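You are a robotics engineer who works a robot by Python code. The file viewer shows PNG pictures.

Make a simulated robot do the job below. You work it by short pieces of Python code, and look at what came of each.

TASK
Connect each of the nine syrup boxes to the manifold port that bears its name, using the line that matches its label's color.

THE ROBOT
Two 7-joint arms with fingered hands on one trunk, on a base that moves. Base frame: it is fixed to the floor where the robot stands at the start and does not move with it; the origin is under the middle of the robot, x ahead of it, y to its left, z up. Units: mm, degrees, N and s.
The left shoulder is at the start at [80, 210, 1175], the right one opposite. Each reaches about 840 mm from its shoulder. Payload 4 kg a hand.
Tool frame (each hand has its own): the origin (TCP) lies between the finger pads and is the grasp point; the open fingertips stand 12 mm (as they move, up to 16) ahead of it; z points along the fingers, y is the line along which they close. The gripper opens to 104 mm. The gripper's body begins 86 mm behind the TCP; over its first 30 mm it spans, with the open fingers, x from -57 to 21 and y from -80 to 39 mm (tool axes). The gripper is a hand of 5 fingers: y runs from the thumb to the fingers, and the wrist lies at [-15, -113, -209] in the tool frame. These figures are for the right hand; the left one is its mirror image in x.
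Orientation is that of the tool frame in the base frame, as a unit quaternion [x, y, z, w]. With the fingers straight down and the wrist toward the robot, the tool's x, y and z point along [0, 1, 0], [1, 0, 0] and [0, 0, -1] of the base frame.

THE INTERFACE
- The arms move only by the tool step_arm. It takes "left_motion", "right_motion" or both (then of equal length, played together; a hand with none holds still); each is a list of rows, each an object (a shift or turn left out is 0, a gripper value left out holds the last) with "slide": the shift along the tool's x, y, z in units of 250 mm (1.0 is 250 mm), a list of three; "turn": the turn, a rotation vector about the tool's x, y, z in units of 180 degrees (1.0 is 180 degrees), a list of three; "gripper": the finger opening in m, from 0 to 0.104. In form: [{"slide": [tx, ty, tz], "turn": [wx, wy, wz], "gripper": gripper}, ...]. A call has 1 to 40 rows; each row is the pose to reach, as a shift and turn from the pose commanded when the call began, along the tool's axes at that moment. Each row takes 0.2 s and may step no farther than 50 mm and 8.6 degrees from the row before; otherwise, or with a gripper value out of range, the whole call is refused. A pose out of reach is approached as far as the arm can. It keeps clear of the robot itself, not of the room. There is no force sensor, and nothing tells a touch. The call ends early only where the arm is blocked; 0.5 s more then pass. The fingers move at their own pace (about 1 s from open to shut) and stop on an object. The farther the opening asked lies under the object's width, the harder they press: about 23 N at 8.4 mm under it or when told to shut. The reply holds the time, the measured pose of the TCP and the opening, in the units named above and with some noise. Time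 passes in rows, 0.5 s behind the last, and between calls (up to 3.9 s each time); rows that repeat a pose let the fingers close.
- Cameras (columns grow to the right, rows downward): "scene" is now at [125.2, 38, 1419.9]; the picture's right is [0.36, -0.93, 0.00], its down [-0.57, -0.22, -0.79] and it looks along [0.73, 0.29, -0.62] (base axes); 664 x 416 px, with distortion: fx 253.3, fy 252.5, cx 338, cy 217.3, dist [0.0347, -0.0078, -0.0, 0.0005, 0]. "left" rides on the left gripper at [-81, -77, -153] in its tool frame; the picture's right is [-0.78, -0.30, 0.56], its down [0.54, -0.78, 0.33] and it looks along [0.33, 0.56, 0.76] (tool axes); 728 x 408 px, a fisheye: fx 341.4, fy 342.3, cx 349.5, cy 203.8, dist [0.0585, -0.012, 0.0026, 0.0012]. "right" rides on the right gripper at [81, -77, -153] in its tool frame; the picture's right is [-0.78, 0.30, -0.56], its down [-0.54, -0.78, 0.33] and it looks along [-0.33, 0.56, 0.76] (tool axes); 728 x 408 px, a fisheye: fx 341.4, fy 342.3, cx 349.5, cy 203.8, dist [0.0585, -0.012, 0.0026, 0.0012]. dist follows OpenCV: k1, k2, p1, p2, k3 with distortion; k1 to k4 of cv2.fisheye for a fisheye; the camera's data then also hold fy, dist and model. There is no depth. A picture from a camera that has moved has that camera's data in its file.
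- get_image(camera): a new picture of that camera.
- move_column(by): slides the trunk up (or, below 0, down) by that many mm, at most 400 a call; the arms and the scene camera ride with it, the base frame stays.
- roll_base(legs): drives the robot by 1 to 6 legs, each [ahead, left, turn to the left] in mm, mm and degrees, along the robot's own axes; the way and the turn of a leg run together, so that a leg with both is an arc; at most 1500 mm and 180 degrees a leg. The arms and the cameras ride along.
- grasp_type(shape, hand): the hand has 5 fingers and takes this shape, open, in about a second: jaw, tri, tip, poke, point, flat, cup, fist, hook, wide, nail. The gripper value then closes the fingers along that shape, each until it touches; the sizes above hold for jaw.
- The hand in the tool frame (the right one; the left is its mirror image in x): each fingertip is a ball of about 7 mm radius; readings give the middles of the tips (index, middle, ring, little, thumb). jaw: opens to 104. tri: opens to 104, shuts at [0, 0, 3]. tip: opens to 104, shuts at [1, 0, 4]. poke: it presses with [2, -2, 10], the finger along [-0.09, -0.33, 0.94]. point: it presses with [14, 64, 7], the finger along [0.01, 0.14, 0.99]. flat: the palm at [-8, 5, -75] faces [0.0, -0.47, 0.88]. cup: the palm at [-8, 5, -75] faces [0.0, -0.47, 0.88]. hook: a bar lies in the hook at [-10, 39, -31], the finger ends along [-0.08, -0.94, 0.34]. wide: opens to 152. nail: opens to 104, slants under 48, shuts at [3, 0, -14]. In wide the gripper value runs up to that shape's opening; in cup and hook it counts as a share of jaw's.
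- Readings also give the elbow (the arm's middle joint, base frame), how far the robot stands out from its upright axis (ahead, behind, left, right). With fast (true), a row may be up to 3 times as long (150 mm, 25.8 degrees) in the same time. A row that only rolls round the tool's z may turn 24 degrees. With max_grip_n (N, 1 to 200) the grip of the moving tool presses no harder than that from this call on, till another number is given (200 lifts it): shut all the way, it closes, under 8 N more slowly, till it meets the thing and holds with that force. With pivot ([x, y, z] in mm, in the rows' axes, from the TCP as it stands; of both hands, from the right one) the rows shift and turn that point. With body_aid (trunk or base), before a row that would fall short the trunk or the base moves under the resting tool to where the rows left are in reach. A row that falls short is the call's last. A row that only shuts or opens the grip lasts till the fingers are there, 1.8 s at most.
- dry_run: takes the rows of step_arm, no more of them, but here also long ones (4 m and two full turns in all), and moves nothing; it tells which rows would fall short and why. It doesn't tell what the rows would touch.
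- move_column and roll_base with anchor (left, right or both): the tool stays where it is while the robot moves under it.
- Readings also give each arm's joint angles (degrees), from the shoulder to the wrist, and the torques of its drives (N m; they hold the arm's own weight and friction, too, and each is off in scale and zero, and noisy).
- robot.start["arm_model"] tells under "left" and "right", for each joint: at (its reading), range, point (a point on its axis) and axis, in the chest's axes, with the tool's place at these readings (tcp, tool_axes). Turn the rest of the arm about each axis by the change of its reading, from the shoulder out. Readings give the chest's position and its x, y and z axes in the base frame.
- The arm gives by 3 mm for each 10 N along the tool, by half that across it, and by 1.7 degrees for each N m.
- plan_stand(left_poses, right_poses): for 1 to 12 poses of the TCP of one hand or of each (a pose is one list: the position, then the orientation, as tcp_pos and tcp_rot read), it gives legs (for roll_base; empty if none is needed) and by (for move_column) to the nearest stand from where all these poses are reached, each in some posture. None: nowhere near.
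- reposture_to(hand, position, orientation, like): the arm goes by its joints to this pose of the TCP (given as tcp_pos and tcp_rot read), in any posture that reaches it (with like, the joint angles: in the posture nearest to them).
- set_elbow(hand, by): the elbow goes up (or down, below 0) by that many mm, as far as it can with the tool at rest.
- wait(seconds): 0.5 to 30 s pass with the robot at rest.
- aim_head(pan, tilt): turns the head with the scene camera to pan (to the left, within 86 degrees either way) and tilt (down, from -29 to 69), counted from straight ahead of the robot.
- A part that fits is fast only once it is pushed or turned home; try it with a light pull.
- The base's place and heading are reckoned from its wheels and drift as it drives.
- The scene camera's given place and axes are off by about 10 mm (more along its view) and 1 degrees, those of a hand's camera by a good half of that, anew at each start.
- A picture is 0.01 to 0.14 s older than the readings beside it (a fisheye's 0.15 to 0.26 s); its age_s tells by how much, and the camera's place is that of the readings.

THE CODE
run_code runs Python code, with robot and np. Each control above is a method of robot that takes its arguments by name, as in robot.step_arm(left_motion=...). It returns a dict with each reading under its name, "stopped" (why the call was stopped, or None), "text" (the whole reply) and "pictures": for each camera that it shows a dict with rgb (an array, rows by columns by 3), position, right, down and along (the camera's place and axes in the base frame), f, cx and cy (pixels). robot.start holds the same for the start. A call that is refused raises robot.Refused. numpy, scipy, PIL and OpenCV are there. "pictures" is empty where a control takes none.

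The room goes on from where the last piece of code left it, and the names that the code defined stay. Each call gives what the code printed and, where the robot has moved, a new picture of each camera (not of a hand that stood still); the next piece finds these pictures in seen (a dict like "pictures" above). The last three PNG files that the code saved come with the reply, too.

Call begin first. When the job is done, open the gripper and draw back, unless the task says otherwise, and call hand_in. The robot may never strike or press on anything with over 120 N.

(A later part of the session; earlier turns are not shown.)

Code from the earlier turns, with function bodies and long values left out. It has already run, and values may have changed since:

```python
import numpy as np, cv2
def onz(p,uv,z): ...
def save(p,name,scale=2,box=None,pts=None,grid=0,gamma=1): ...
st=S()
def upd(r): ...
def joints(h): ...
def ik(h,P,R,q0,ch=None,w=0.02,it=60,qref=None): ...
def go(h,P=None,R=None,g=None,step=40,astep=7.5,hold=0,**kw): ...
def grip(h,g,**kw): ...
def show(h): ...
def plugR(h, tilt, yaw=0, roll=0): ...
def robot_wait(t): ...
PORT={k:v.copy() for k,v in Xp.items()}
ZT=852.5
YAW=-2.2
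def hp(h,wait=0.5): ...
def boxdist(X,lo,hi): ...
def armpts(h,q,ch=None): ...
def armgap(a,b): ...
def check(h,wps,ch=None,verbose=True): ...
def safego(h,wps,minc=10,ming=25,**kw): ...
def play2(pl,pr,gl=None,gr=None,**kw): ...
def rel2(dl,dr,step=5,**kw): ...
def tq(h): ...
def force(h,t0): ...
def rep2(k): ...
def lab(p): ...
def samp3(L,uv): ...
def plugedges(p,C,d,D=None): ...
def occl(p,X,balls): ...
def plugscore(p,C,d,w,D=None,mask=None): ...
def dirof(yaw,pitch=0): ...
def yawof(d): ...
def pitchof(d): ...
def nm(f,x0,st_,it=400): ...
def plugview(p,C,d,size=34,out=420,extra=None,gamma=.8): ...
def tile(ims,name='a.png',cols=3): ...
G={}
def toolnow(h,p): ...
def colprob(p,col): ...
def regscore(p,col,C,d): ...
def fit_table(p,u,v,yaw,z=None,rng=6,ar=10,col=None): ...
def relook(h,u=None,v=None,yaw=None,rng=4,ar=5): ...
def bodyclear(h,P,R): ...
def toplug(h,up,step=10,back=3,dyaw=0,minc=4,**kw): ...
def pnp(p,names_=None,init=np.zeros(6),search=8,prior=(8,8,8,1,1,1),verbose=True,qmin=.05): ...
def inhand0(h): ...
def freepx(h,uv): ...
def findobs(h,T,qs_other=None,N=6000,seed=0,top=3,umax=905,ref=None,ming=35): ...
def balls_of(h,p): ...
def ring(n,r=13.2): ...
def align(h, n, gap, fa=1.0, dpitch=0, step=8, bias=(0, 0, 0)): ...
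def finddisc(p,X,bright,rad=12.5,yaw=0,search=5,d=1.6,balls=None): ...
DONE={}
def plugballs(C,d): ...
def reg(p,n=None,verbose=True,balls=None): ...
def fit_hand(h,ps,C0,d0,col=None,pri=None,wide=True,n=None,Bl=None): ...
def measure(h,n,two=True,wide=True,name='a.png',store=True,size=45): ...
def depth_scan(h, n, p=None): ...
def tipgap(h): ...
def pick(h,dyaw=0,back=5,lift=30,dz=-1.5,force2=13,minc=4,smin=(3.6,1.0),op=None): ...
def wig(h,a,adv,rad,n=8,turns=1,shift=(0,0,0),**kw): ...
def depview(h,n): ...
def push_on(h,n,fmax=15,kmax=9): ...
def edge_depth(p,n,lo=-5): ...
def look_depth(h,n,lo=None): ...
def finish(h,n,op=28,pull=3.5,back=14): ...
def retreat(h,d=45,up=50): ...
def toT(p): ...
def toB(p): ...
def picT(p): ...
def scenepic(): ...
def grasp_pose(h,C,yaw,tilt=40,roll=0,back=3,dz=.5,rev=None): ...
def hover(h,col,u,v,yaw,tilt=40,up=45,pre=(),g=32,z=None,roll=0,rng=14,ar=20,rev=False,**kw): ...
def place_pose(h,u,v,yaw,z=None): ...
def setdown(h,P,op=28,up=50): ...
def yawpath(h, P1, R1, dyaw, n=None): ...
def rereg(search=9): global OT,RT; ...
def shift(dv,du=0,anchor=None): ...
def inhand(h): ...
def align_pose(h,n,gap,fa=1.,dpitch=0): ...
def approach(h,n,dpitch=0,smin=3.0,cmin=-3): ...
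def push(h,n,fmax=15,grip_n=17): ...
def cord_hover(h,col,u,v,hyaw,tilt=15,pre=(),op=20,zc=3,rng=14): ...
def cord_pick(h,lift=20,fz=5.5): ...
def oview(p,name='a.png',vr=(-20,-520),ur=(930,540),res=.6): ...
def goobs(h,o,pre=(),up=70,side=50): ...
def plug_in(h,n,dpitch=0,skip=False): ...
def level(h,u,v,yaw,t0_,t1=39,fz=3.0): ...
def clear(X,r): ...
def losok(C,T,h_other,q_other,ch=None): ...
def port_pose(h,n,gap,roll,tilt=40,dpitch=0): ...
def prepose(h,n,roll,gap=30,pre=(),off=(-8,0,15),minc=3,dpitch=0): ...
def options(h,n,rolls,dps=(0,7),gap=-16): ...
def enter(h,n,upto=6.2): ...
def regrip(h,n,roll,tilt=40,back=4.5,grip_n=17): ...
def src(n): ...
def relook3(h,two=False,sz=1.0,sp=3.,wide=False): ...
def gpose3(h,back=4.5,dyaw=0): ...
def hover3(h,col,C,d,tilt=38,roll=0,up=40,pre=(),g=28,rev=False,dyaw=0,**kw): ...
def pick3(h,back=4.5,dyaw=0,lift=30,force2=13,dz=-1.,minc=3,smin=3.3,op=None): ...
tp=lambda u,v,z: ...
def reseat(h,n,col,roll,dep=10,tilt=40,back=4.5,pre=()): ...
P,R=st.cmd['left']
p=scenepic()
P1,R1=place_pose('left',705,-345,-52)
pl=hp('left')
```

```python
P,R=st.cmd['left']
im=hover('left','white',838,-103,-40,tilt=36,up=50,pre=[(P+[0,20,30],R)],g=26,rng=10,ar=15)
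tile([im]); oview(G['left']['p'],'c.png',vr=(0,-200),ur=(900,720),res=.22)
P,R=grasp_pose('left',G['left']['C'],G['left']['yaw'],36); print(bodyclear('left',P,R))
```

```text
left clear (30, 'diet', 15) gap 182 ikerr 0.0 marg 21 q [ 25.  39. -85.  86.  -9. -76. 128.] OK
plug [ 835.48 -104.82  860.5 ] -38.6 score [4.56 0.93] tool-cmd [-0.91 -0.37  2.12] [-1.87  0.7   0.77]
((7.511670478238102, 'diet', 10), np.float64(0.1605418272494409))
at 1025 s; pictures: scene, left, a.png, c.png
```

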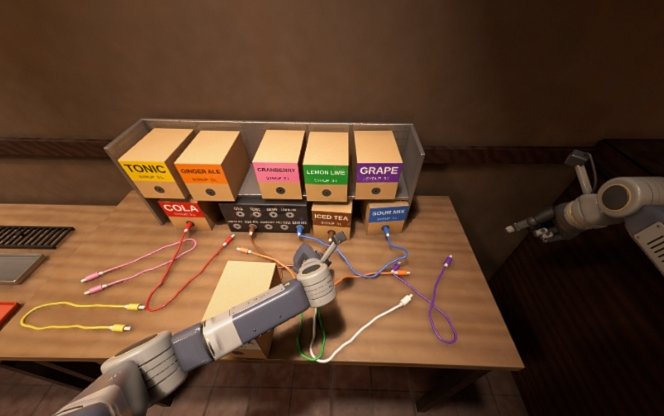

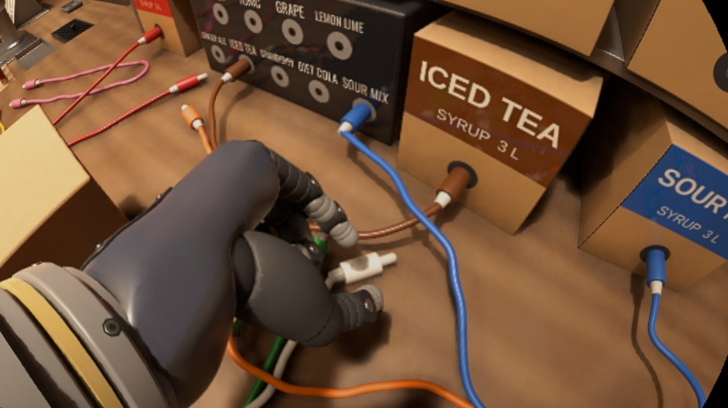

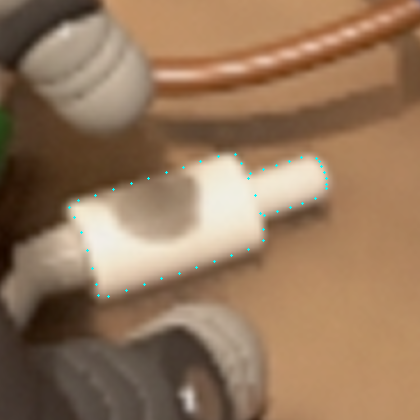

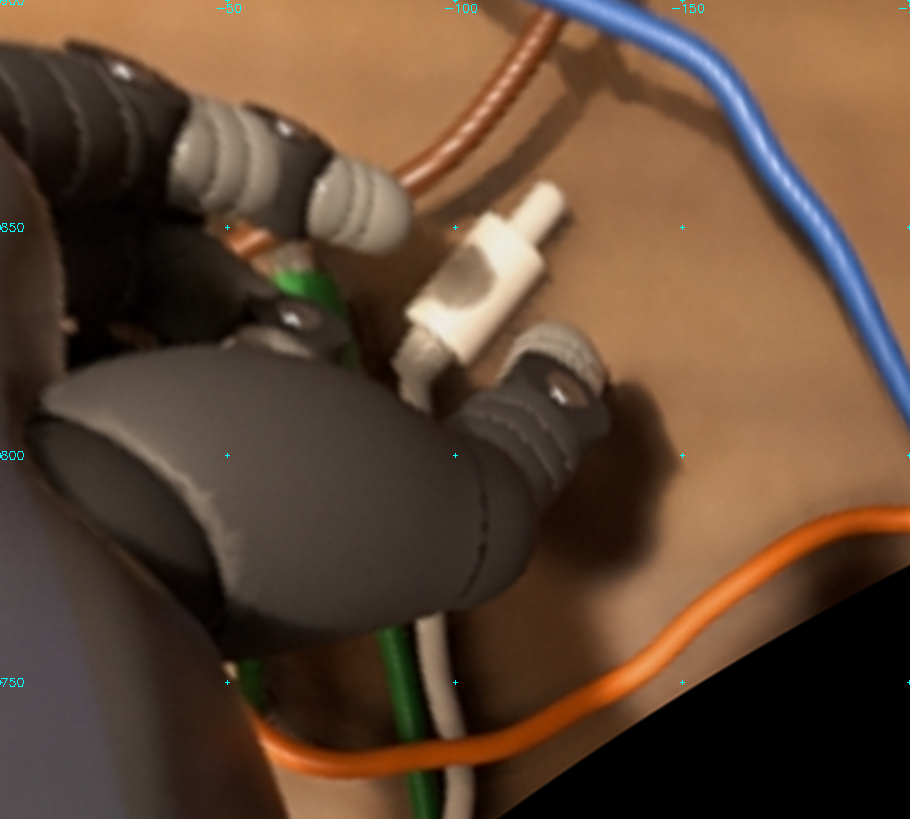

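```python
G['left']['tilt']=33
print(pick('left',back=4.5,lift=40,smin=(3.3,.4),op=25,dz=-1))
options('left','mDIET',(-10,-18,-25,-32),dps=(0,))
```

```text
plug [ 833.7  -104.47  860.5 ] -39.0 score [4.36 1.08] tool-cmd [-1.38 -0.09 -0.33] [-2.25  0.47 -0.21]
plug [ 834.19 -103.53  860.5 ] -39.1 score [4.52 1.15] tool-cmd [-0.6  -0.01  0.98] [-0.74 -1.19  0.04]
F [-0.69 -0.09 -1.36] tips above axis 0.8 Ct [-2.69  0.47  6.21]
tip gaps 26.6 25.8 25.4
in hand [-1.67 -2.72  6.46] [-0.78 -0.2   0.6 ] pitch -4.4 [4.59]
True
-10 0 body 14 ('CRAN', 6) ik 0.0 fingers 23 ('table', 3) cam [ 931.  -32. 1082.]
-18 0 body 13 ('CRAN', 6) ik 0.0 fingers 23 ('table', 3) cam [ 932.   -4. 1088.]
-25 0 body 12 ('CRAN', 6) ik 0.0 fingers 22 ('table', 3) cam [ 933.   21. 1090.]
-32 0 body 11 ('CRAN', 6) ik 0.0 fingers 20 ('table', 0) cam [ 934.   47. 1089.]
at 1034 s; pictures: scene, left, a.png
```

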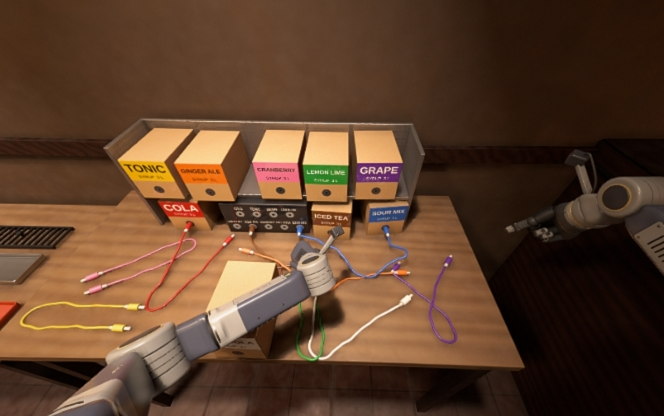

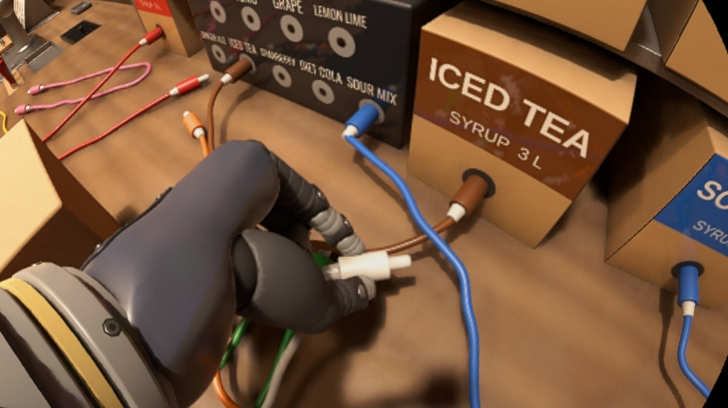

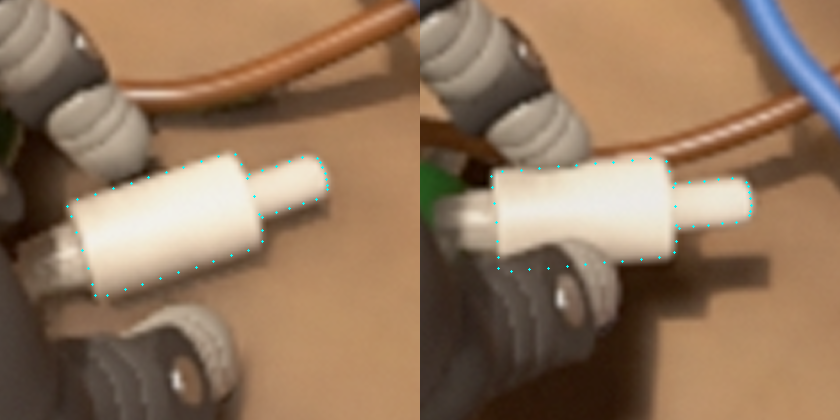

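```python
P,R=st.cmd['left']
prepose('left','mDIET',-24,gap=25,pre=[(P+[20,25,15],R)],off=(-10,-8,25))
tile([inhand('left')])
out=findobs('right',PORT['mDIET']+[-20,0,0],[joints('left'),G['left']['qf']],N=12000,umax=880)
```

```text
final [  8.  55. -54.  40.  11. -73. 148.] 0.0 (12.19175844853396, 'CRAN', 6)
left clear (7, 'diet', 10) gap 402 ikerr 0.0 marg 21 q [ 15.  48. -58.  55.   9. -79. 151.] OK
in hand [ 1.77 -2.46  4.68] [-0.66 -0.39  0.64] [1.9] 9.4
492 P [ 853. -124.  931.] cam [ 845. -263. 1050.] q [ 27.  45. -75.  64.  75. -37. 106.] 34 table 75
500 P [ 865. -114.  960.] cam [ 875. -265. 1062.] q [ 22.  49. -69.  56.  93. -43.  89.] 38 icedR 53
501 P [ 796. -169.  930.] cam [ 823. -319. 1030.] q [ 40.  41. -74.  66.  93. -52.  81.] 28 table 117
at 1038 s; pictures: scene, left, a.png
```

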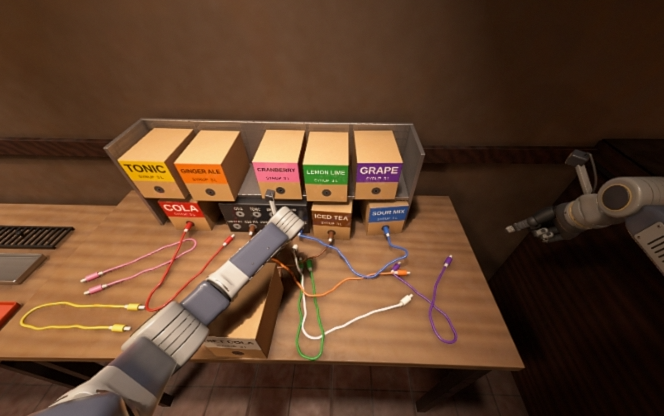

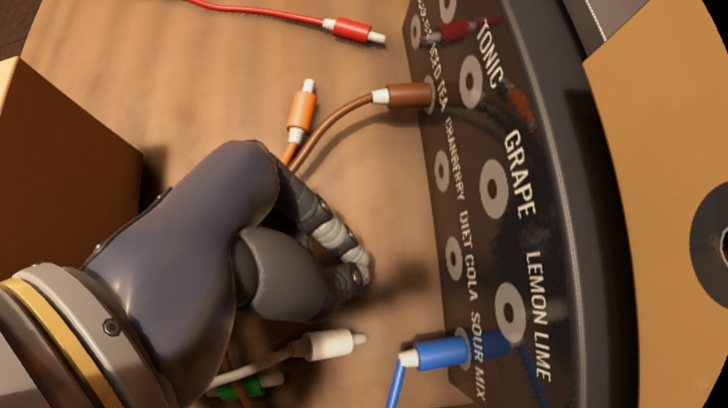

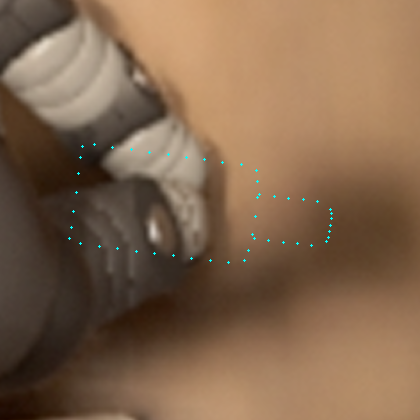

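```python
p=hp('left'); c0=onz(p,(328,345),ZT+8); print(c0)
C,y,s_=fit_table(p,c0[0],c0[1],-5,None,8,20,'white'); print(C,y,s_)
P,R=st.cmd['left']
im=hover('left','white',C[0],C[1],y,tilt=37,up=45,pre=[(P+[-8,0,35],R)],g=26,rng=6,ar=10,minc=5)
C3,d3,s3=fit_hand('left',[p,G['left']['p']],G['left']['C'],dirof(G['left']['yaw']),'white',None,False); print(C3,yawof(d3),pitchof(d3),s3)
tile([im,plugview(p,C,dirof(y))])
P,R=grasp_pose('left',G['left']['C'],G['left']['yaw'],37); print(bodyclear('left',P,R))
```

```text
[885.24 -19.99 860.5 ]
[885.74 -19.74 860.5 ] 5.060853900098474 (np.float64(3.079847716481748), np.float32(0.6207453))
left clear (22, 'diet', 9) gap 345 ikerr 0.0 marg 14 q [ -1.  51. -67.  52.  -2. -96. 158.] OK
plug [884.84 -16.81 860.5 ] -15.1 score [3.02 0.46] tool-cmd [-3.24 -1.63  1.26] [-2.03  0.09  1.4 ]
[884.34 -18.45 866.15] -3.4488127262480535 -30.465565859023865 [3.88, 3.39]
((0.9382786611394707, 'diet', 3), np.float64(0.0077570448455912405))
at 1041 s; pictures: scene, left, a.png
```

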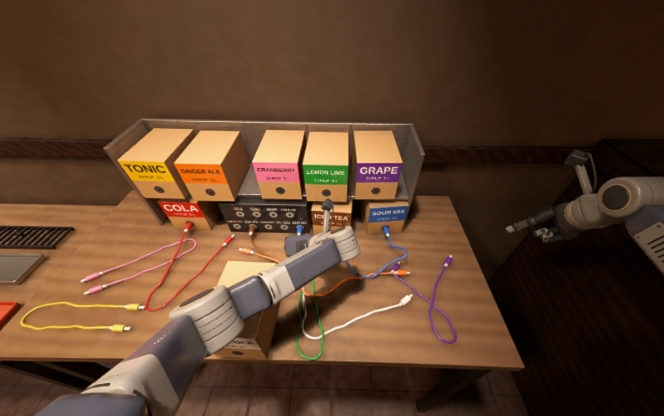

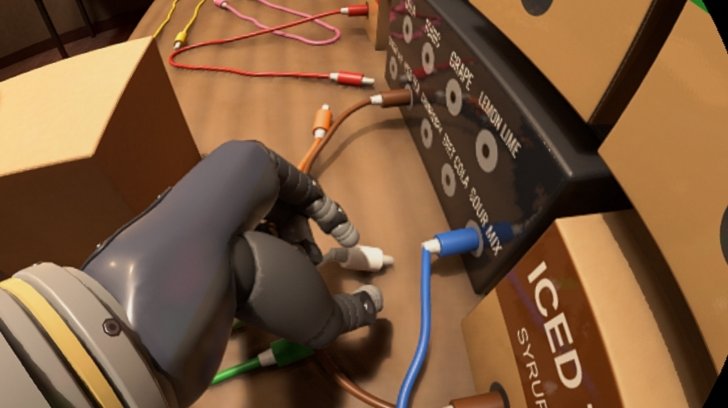

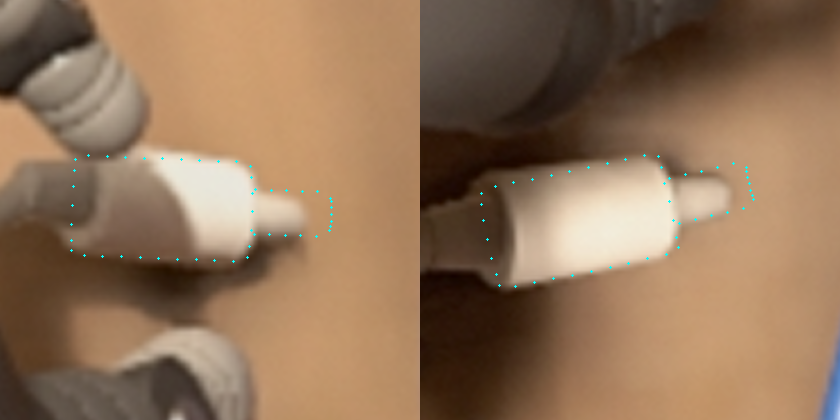

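```python
p2=G['left']['p']
C3,d3,s3=fit_hand('left',[p,p2],C3+[0,0,2],d3,'white',None,True); print(C3,yawof(d3),pitchof(d3),s3)
ims=[plugview(p,C3,d3),plugview(p2,C3,d3)]
hover3('left','white',C3,d3,tilt=12,up=40,g=27,roll=-8,step=15,astep=6)
C4,d4,s4=fit_hand('left',[p,p2,G['left']['p']],C3,d3,'white',None,False); print(C4,yawof(d4),pitchof(d4),s4)
tile(ims+[plugview(G['left']['p'],C4,d4)])
```

```text
[884.34 -18.44 866.14] -3.476819980527247 -30.473880834375027 [3.88, 3.39]
grasp clearance ((8.996735664682319, 'LEMON', 6), np.float64(0.21288279009309238))
left clear (9, 'LEMON', 13) gap 358 ikerr 0.0 marg 19 q [  4.  58. -59.  47.  16. -95. 126.] OK
NOT MOVED
Traceback (most recent call last):
  File "code146", line 4, in <module>
    hover3('left','white',C3,d3,tilt=12,up=40,g=27,roll=-8,step=15,astep=6)
    ~~~~~~^^^^^^^^^^^^^^^^^^^^^^^^^^^^^^^^^^^^^^^^^^^^^^^^^^^^^^^^^^^^^^^^^
RuntimeError: not moved
at 1041 s; pictures: scene
```

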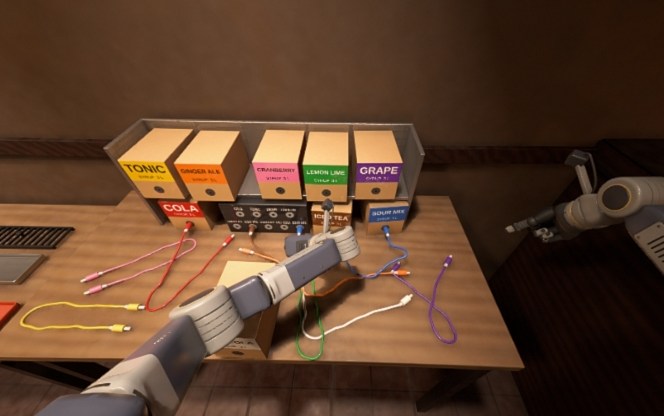

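```python
hover3('left','white',C3,d3,tilt=16,up=40,g=27,roll=-8,step=15,astep=6)
qg=ik('left',*gpose3('left'),joints('left'))[0]
out=findobs('right',np.array([915,0,880.]),[joints('left'),qg],N=12000,umax=880)
```

```text
grasp clearance ((21.651078559382313, 'LEMON', 6), np.float64(0.05541312769146765))
left clear (22, 'LEMON', 13) gap 358 ikerr 0.0 marg 20 q [  6.  56. -60.  51.  14. -94. 129.] OK
plug [884.55 -18.11 866.15] -2.9 -30.7 [2.99]
534 P [ 868. -193.  926.] cam [ 710. -267.  980.] q [  38.   48. -101.   56.   33.   30.   46.] 31 icedR 96
537 P [ 832. -188.  910.] cam [ 665. -222.  972.] q [ 51.  25. -89.  71.  30.  13.  23.] 29 table 89
541 P [ 835. -119.  918.] cam [ 706. -206. 1012.] q [ 33.  44. -98.  63.  44.  15.  57.] 42 table 45
at 1043 s; pictures: scene, left, a.png
```

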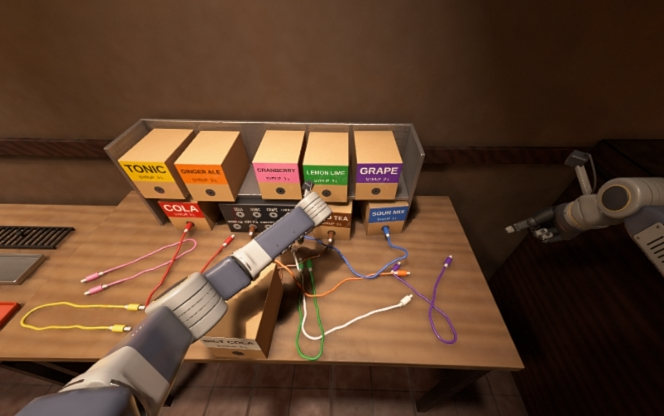

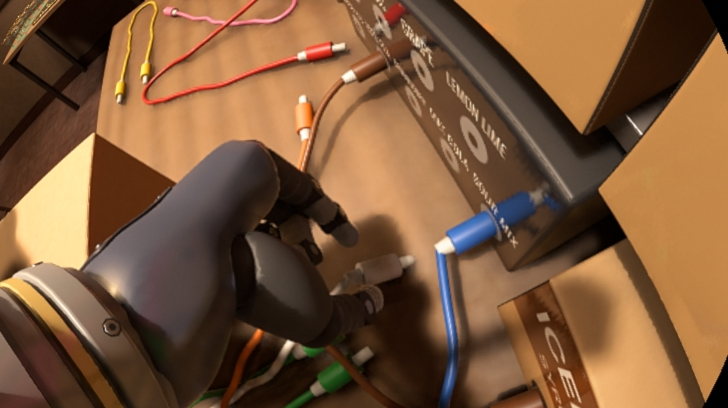

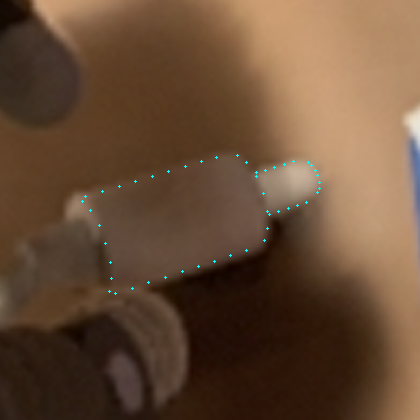

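```python
g=G['left']; Pg,Rg=gpose3('left'); g['Ct'],g['dt']=Rg.T@(g['C']-Pg),Rg.T@g['d']
qi=ik('left',*port_pose('left','mDIET',-16,-24),joints('left'))[0]; qi2=ik('left',*port_pose('left','mDIET',25,-24),joints('left'))[0]
out=findobs('right',PORT['mDIET']+[-25,0,0],[qi2,qi,joints('left'),qg],N=14000,umax=880,top=4)
print(goobs('right',out[0]))
tile(relook3('left',two=True,sz=4,sp=10))
```

```text
497 P [ 795. -169.  930.] cam [ 822. -319. 1030.] q [ 40.  40. -75.  66.  93. -52.  81.] 28 table 70
504 P [ 779. -133.  933.] cam [ 860. -208. 1077.] q [ 19.  58. -74.  52.  91. -70.  70.] 42 table 46
509 P [ 784. -174.  956.] cam [ 839. -321. 1048.] q [ 36.  44. -70.  59. 102. -65.  68.] 50 table 62
512 P [ 832. -226.  920.] cam [ 873. -319. 1071.] q [ 32.  55. -74.  54.  87. -62.  70.] 31 table 115
right clear (28, 'table', 2) gap 84 ikerr 0.0 marg 34 q [ 40.  40. -75.  66.  93. -52.  81.] OK
True
plug [884.41 -19.23 867.35] -1.6 -32.6 [2.99, 3.31]
at 1046 s; pictures: scene, right, a.png
```

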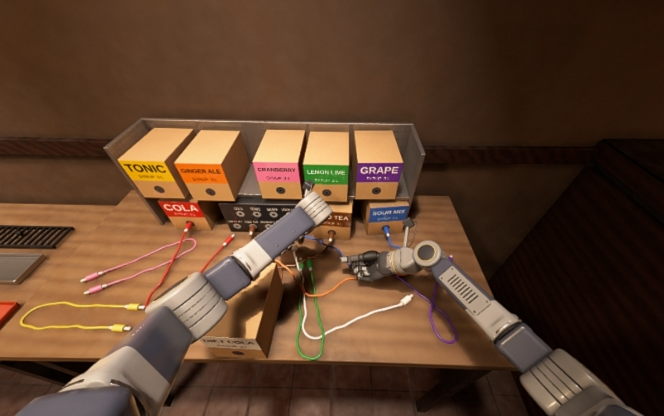

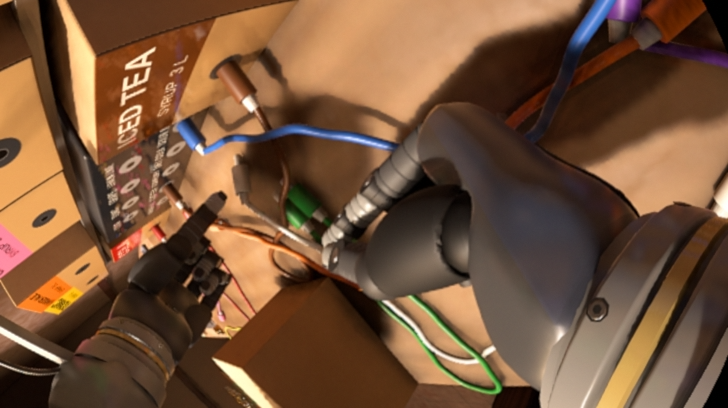

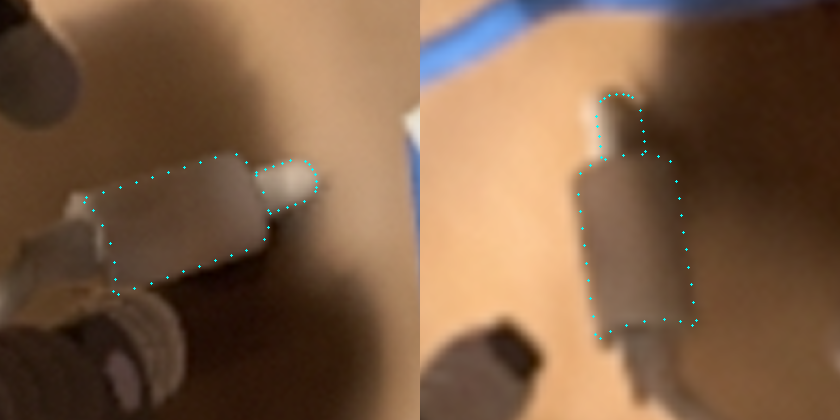

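```python
g=G['left']; g['d']=dirof(-2.5,-27); g['C'][2]=867.5
print(pick3('left',back=4,lift=22,smin=2.3,dz=-1.2))
print(np.array(st.r['left_fingertips']))
```

```text
plug [884.82 -17.96 867.49] -2.2 -27.4 [3.02]
plug [883.57 -19.69 867.5 ] -2.4 -27.7 [3.31]
F [ 0.57  0.33 -1.22] err [-1.95 -0.18  1.45]
tip gaps 28.1 23.1 24.8
in hand [-4.57 -0.14  4.92] [-0.71 -0.02  0.7 ] [3.76] 24.8
behind centre 4.2 pitch -28.3
True
[[ -0.7  11.2   5.2]
 [  8.4  -1.9 -59. ]
 [ 24.8  -4.  -65.8]
 [ 37.1  -5.7 -70.5]
 [ -0.5 -13.5   2.8]]
at 1055 s; pictures: scene, left, a.png
```

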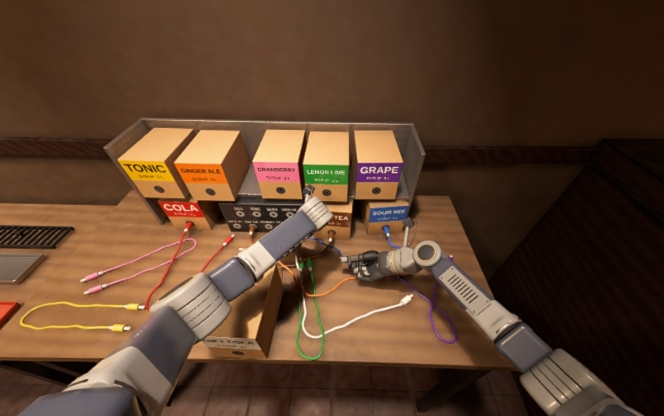

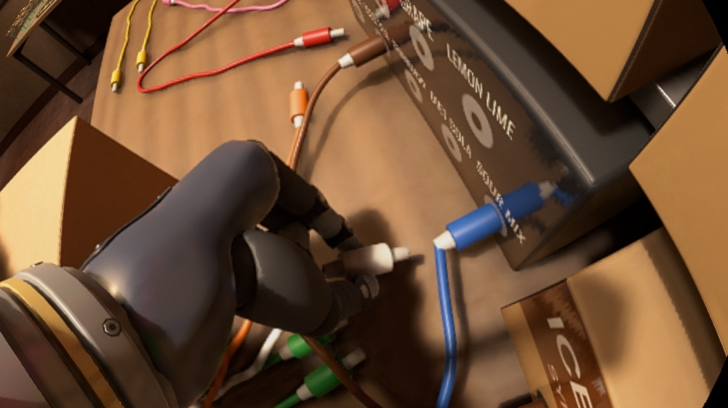

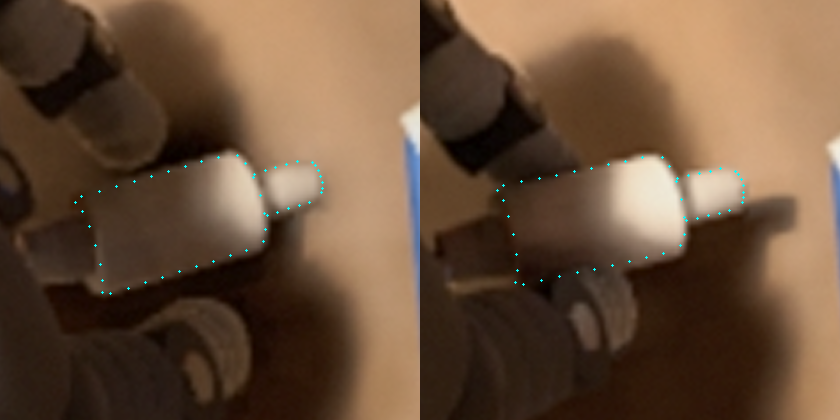

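```python
options('left','mDIET',(-18,-25),dps=(0,))
prepose('left','mDIET',-22,gap=22,off=(-8,-12,10))
print(tipgap('left')); measure('left','mDIET')
```

```text
-18 0 body 19 ('diet', 4) ik 0.0 fingers 9 ('table', 3) cam [ 891.   -1. 1078.]
-25 0 body 19 ('diet', 4) ik 0.0 fingers 8 ('table', 3) cam [ 892.   22. 1080.]
final [ 16.  47. -61.  52.   2. -64. 152.] 0.0 (18.431072472915176, 'diet', 4)
left clear (-14, 'diet', 11) gap 89 ikerr 0.0 marg 19 q [ 23.  41. -64.  64.  -2. -69. 152.] OK
NOT MOVED
Traceback (most recent call last):
  File "code150", line 2, in <module>
    prepose('left','mDIET',-22,gap=22,off=(-8,-12,10))
    ~~~~~~~^^^^^^^^^^^^^^^^^^^^^^^^^^^^^^^^^^^^^^^^^^^
RuntimeError: not moved
at 1055 s; pictures: scene
```

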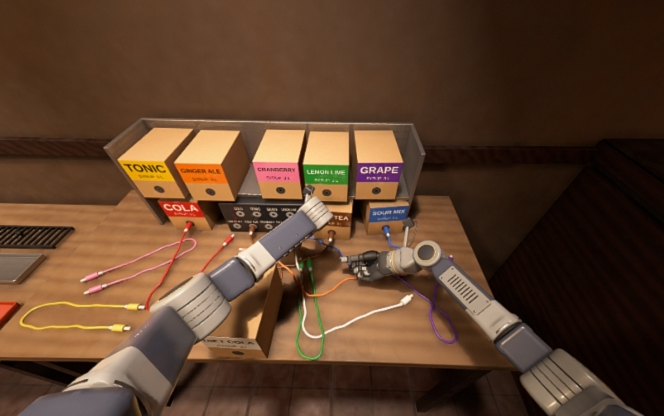

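```python
prepose('left','mDIET',-22,gap=13,off=(-4,-6,8),dpitch=-5)
print(tipgap('left')); measure('left','mDIET')
```

```text
final [ 14.  50. -59.  49.   7. -68. 147.] 0.0 (23.64617078832464, 'manif', 0)
left clear (10, 'diet', 11) gap 92 ikerr 0.2 marg 24 q [ 19.  45. -61.  59.   4. -72. 148.] OK
24.81713117989265
 reg left 9 seen [-0.9 -1.1  0.6 -0.   0.   0. ]; reg right 11 seen [ 1.2  0.3 -1.5 -0.   0.  -0. ];
tip-port [-14.84   0.32  -1.19] yaw/pitch 1.7 -5.0 score [4.05, 4.02] Ct [-5.16 -1.15  3.87] dt [-0.72  0.01  0.7 ] w 6.9
at 1057 s; pictures: scene, left, a.png
```

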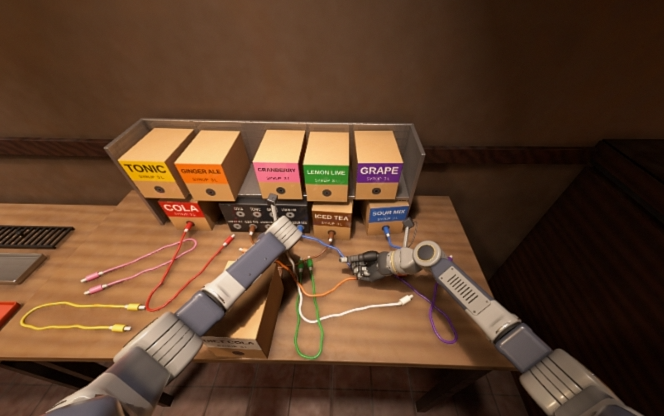

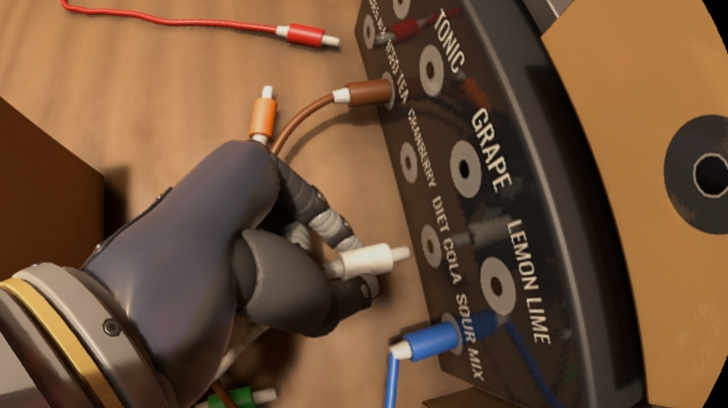

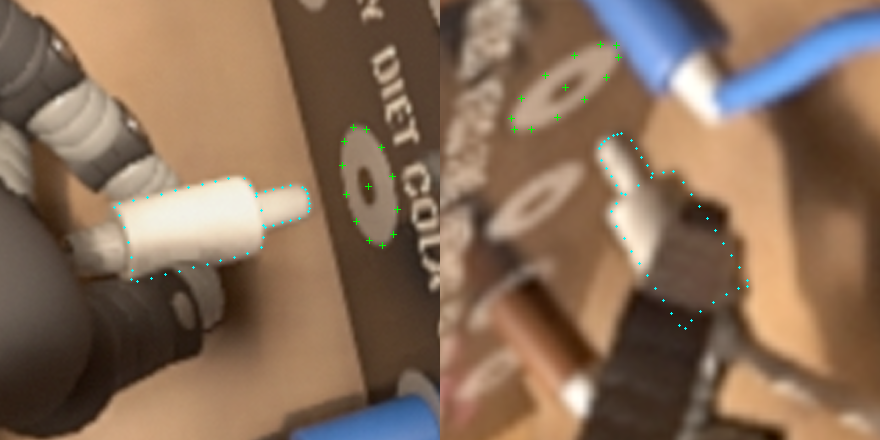

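```python
print(plug_in('left','mDIET',dpitch=-1)); print(DONE)
```

```text
reg left 9 seen [-0.9 -1.1  0.5 -0.1  0.   0. ]; reg right 11 seen [ 1.  -0.  -1.1 -0.1  0.  -0. ];
tip-port [-13.92  -5.2    4.98] yaw/pitch -7.7 -0.9 score [4.11, 2.21] Ct [-8.02 -3.56  1.88] dt [-0.71 -0.17  0.68] w 7.0
Traceback (most recent call last):
  File "code152", line 1, in <module>
    print(plug_in('left','mDIET',dpitch=-1)); print(DONE)
          ~~~~~~~^^^^^^^^^^^^^^^^^^^^^^^^^^
  File "code94", line 3, in plug_in
    if not skip: approach(h,n,dpitch)
                 ~~~~~~~~^^^^^^^^^^^^
RuntimeError: poor fit
at 1058 s; pictures: scene, a.png
```

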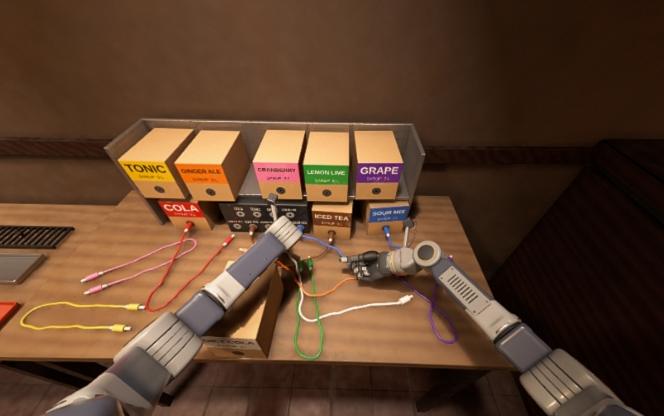

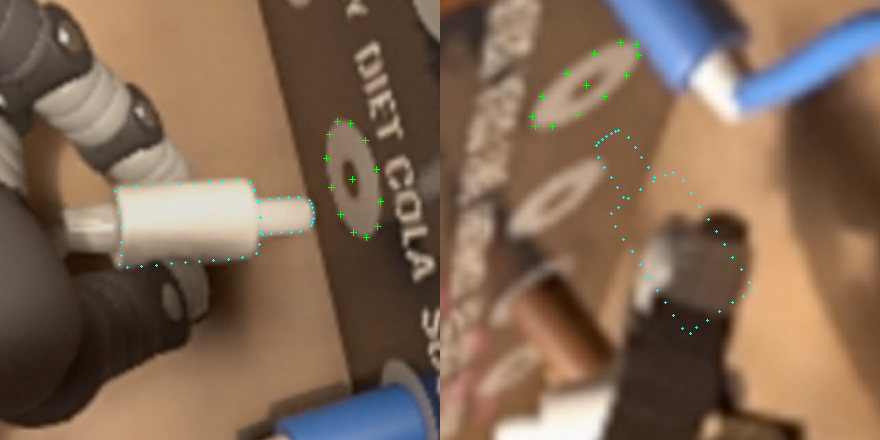

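```python
pl=hp('left'); pr=hp('right',0); print(np.array(st.r['left_fingertips']),st.r['left_gripper_width'],tipgap('left'))
save(pl,'a.png',scale=3,box=(200,100,520,400)); save(pr,'b.png',scale=4,box=(130,100,380,320))
```

```text
[[ -1.4   5.2   3.8]
 [  8.8  -4.2 -47.1]
 [ 25.3  -7.8 -55.7]
 [ 35.9  -7.6 -62.3]
 [  0.7  -8.1   3.2]] 0.1 13.478130434151467
at 1059 s; pictures: scene, left, a.png, b.png
```

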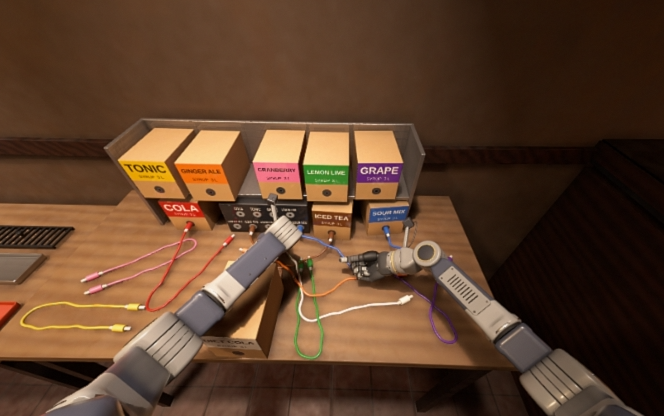

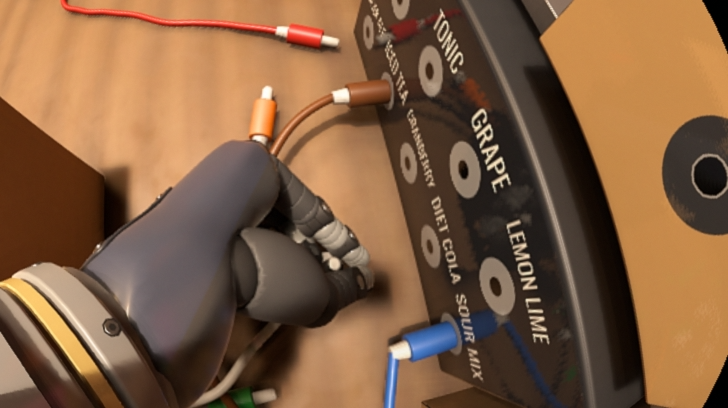

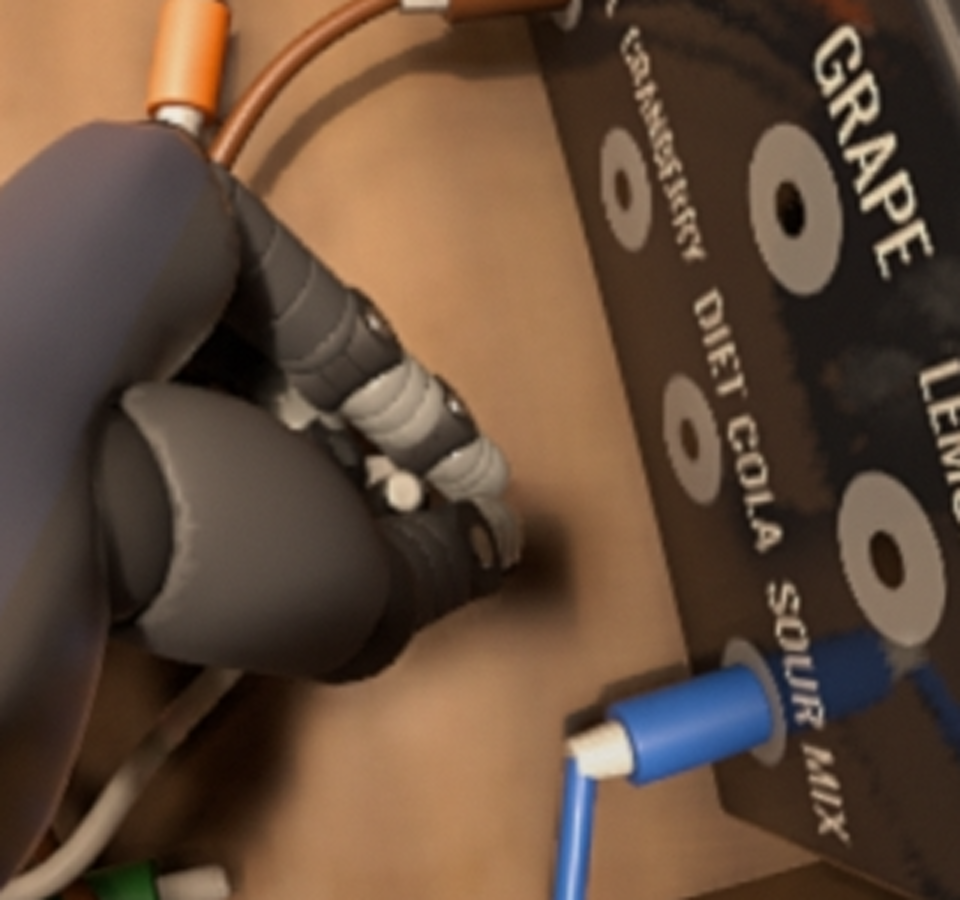

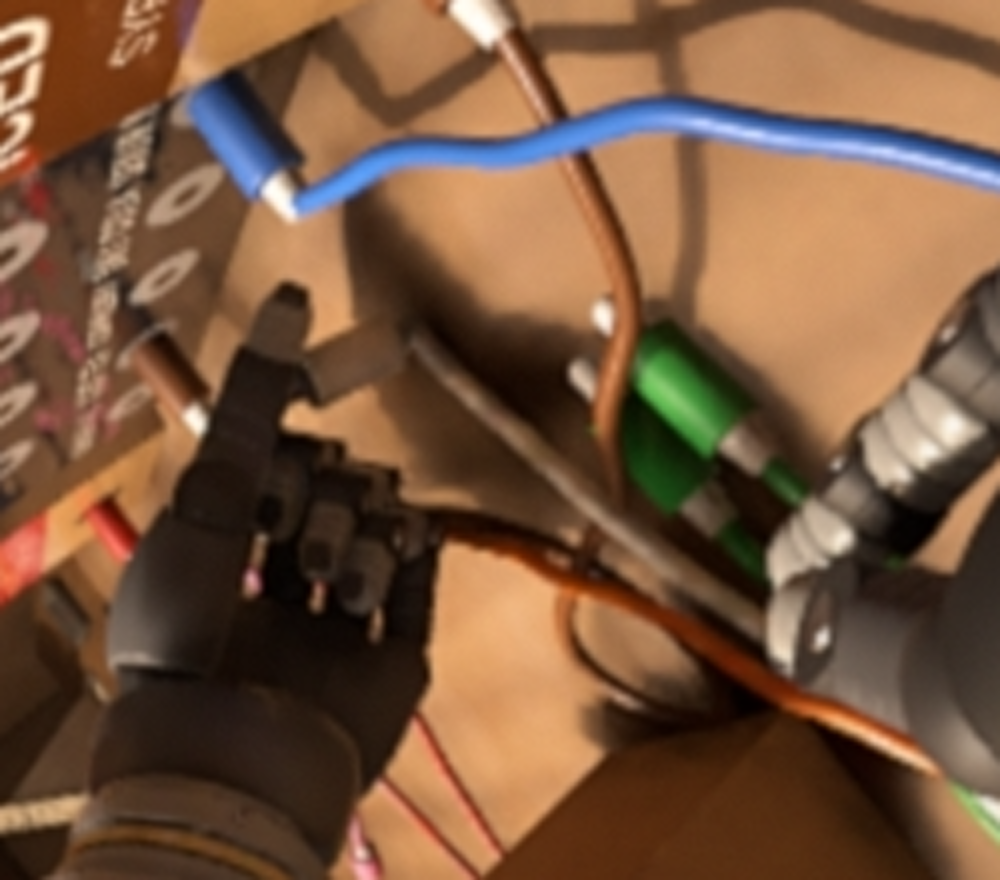

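```python
grip('left',45,max_grip_n=13); grip('left',45); robot_wait(.5)
pl=hp('left'); pr=hp('right',0)
save(pl,'a.png',scale=3,box=(200,100,520,400)); save(pr,'b.png',scale=4,box=(130,100,380,320))
```

```text
at 1061 s; pictures: scene, left, a.png, b.png
```

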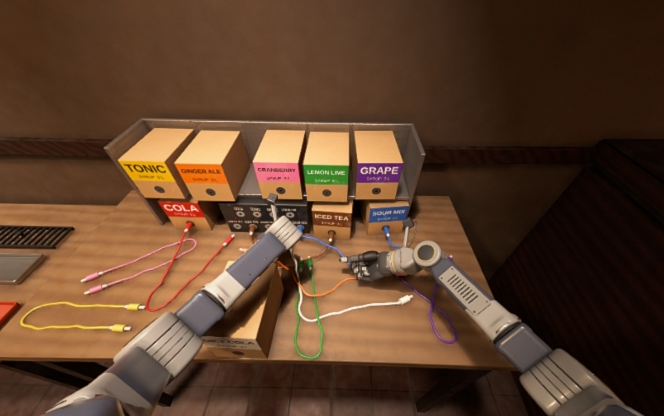

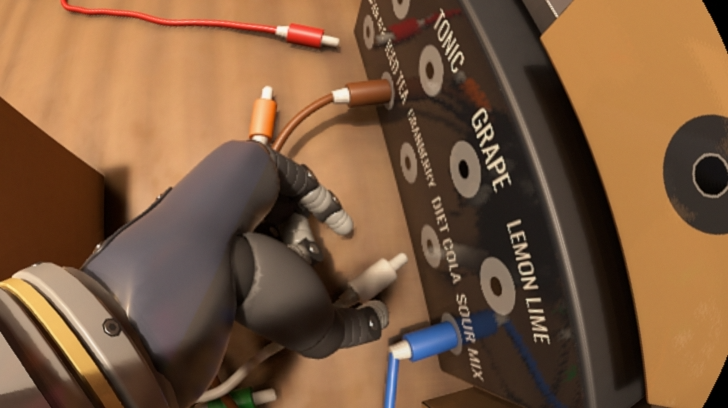

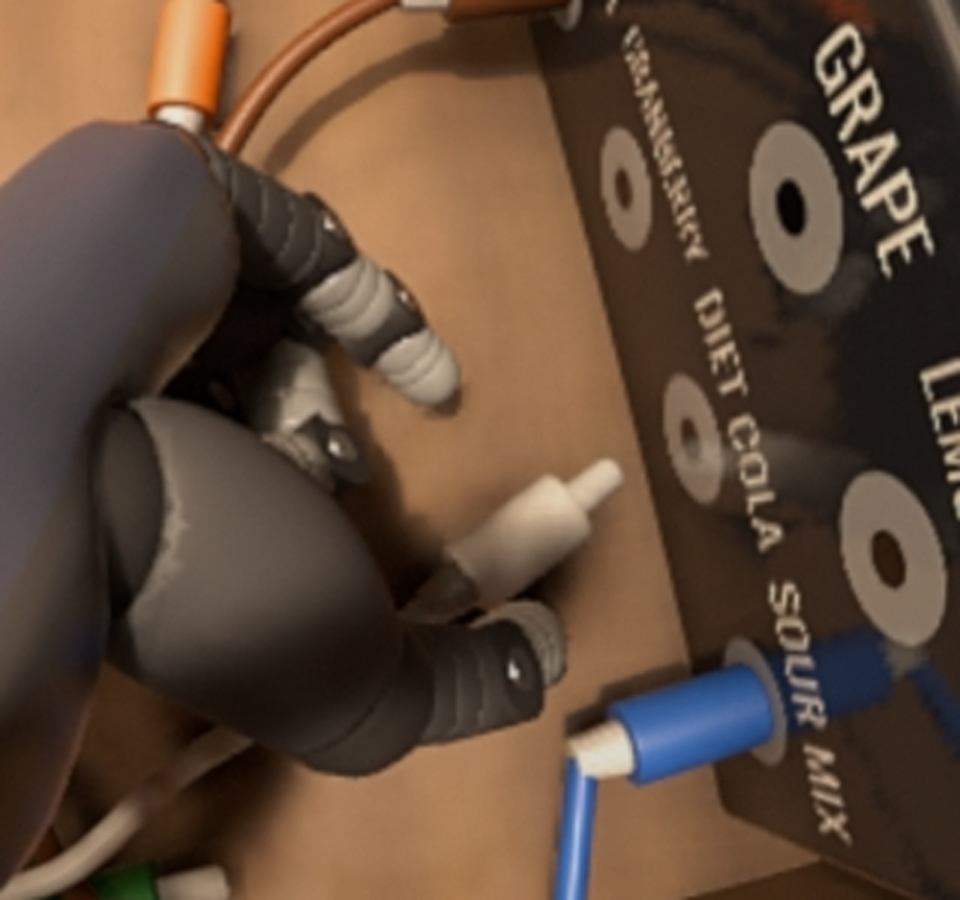

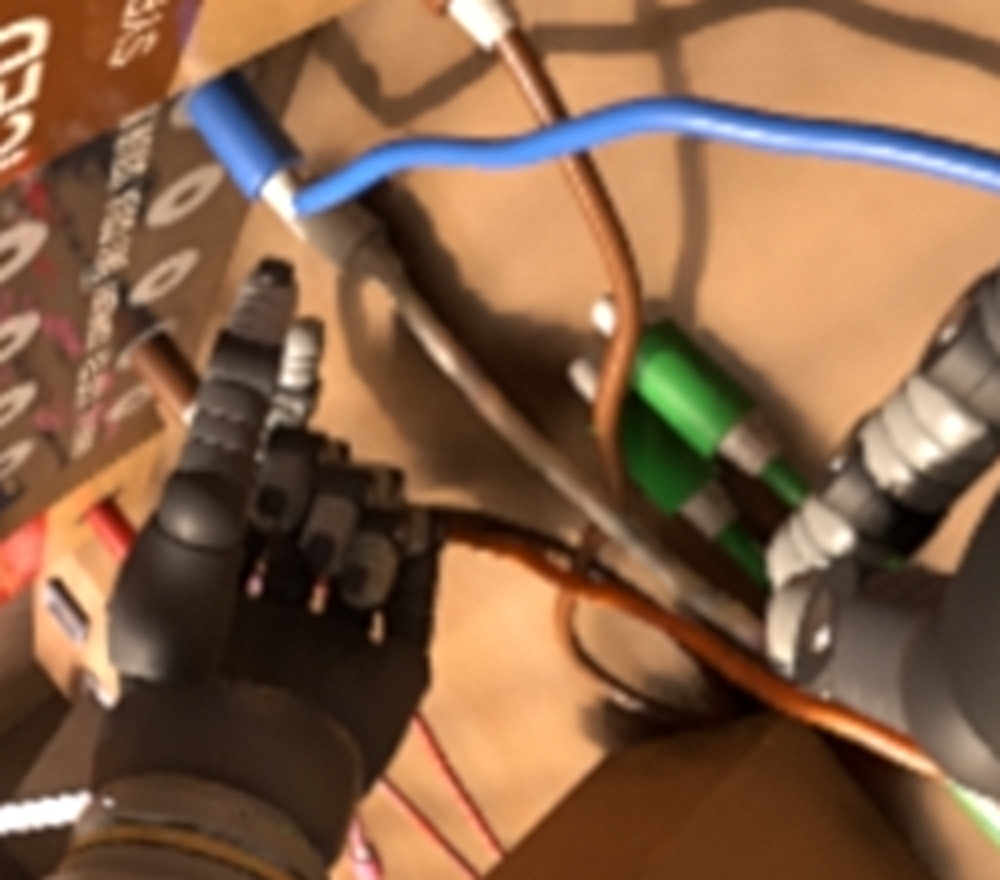

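```python
c0=onz(pl,(374,279),ZT+8); C,y,s_=fit_table(pl,c0[0],c0[1],22,None,8,15,'white'); print(C,y,s_)
C3,d3,s3=fit_hand('left',[pl,pr],C,dirof(y),'white',None,False); print(C3,yawof(d3),pitchof(d3),s3)
G['left']=dict(tilt=36,z=None,roll=0,col='white',rev=False,C=C,d=dirof(y),yaw=y)
BL=np.array([PORT['mSOUR']-dirof(YAW)*t for t in (5,15,25,35,41)]+[[912,-48,882],[902,-66,880]]); BR=np.array([8,8,8,4.5,4,3,3])
for dy in (0,-10,-20):
  for ro in (0,-10):
    G['left'].update(roll=ro); P,R=gpose3('left',5,dy); q,e=ik('left',P,R,joints('left'))
    th=P+np.array([[0,-20,3],[0,-27,-15],[0,-33,-35],[-5,-35,-60]])@R.T; db=(np.linalg.norm(th[:,None]-BL[None],axis=2)-BR[None]-np.array([7,9,11,18])[:,None]).min(1)
    print(dy,ro,bodyclear('left',P,R)[0],round(e,1),q.round(),db.round(),round(armgap(armpts('left',q),armpts('right',joints('right')))))
tile([plugview(pl,C,dirof(y)),plugview(pr,C,dirof(y))])
```

```text
[930.63  11.63 860.5 ] 22.29830791797479 (np.float64(3.5103096587110536), np.float32(0.4599627))
[930.41  11.55 860.5 ] 23.339325750774734 2.286363991337984 [3.49, 3.87]
0 0 (-7.946791848885482, 'icedR', 0) 22.8 [-27.  67. -54.   3.   6. -72. 164.] [16. -1. -6. 12.] 34
0 -10 (16.925701802499155, 'LEMON', 6) 0.0 [-11.  59. -54.  19.   4. -79. 166.] [14. -1.  0. 18.] 41
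-10 0 (18.48967370935702, 'LEMON', 6) 0.0 [-11.  57. -60.  20.   1. -79. 160.] [16. -0. -2. 15.] 17
-10 -10 (27.522129529278004, 'LEMON', 6) 0.0 [ -2.  53. -59.  34.   2. -79. 160.] [14.  0.  4. 21.] 44
-20 0 (26.174765274882134, 'table', 0) 0.0 [ -1.  52. -65.  36.  -3. -78. 154.] [17.  2.  4. 19.] 23
-20 -10 (28.842988445204767, 'diet', 4) 0.0 [  6.  50. -63.  44.   1. -75. 152.] [15.  2.  9. 25.] 56
at 1061 s; pictures: a.png
```

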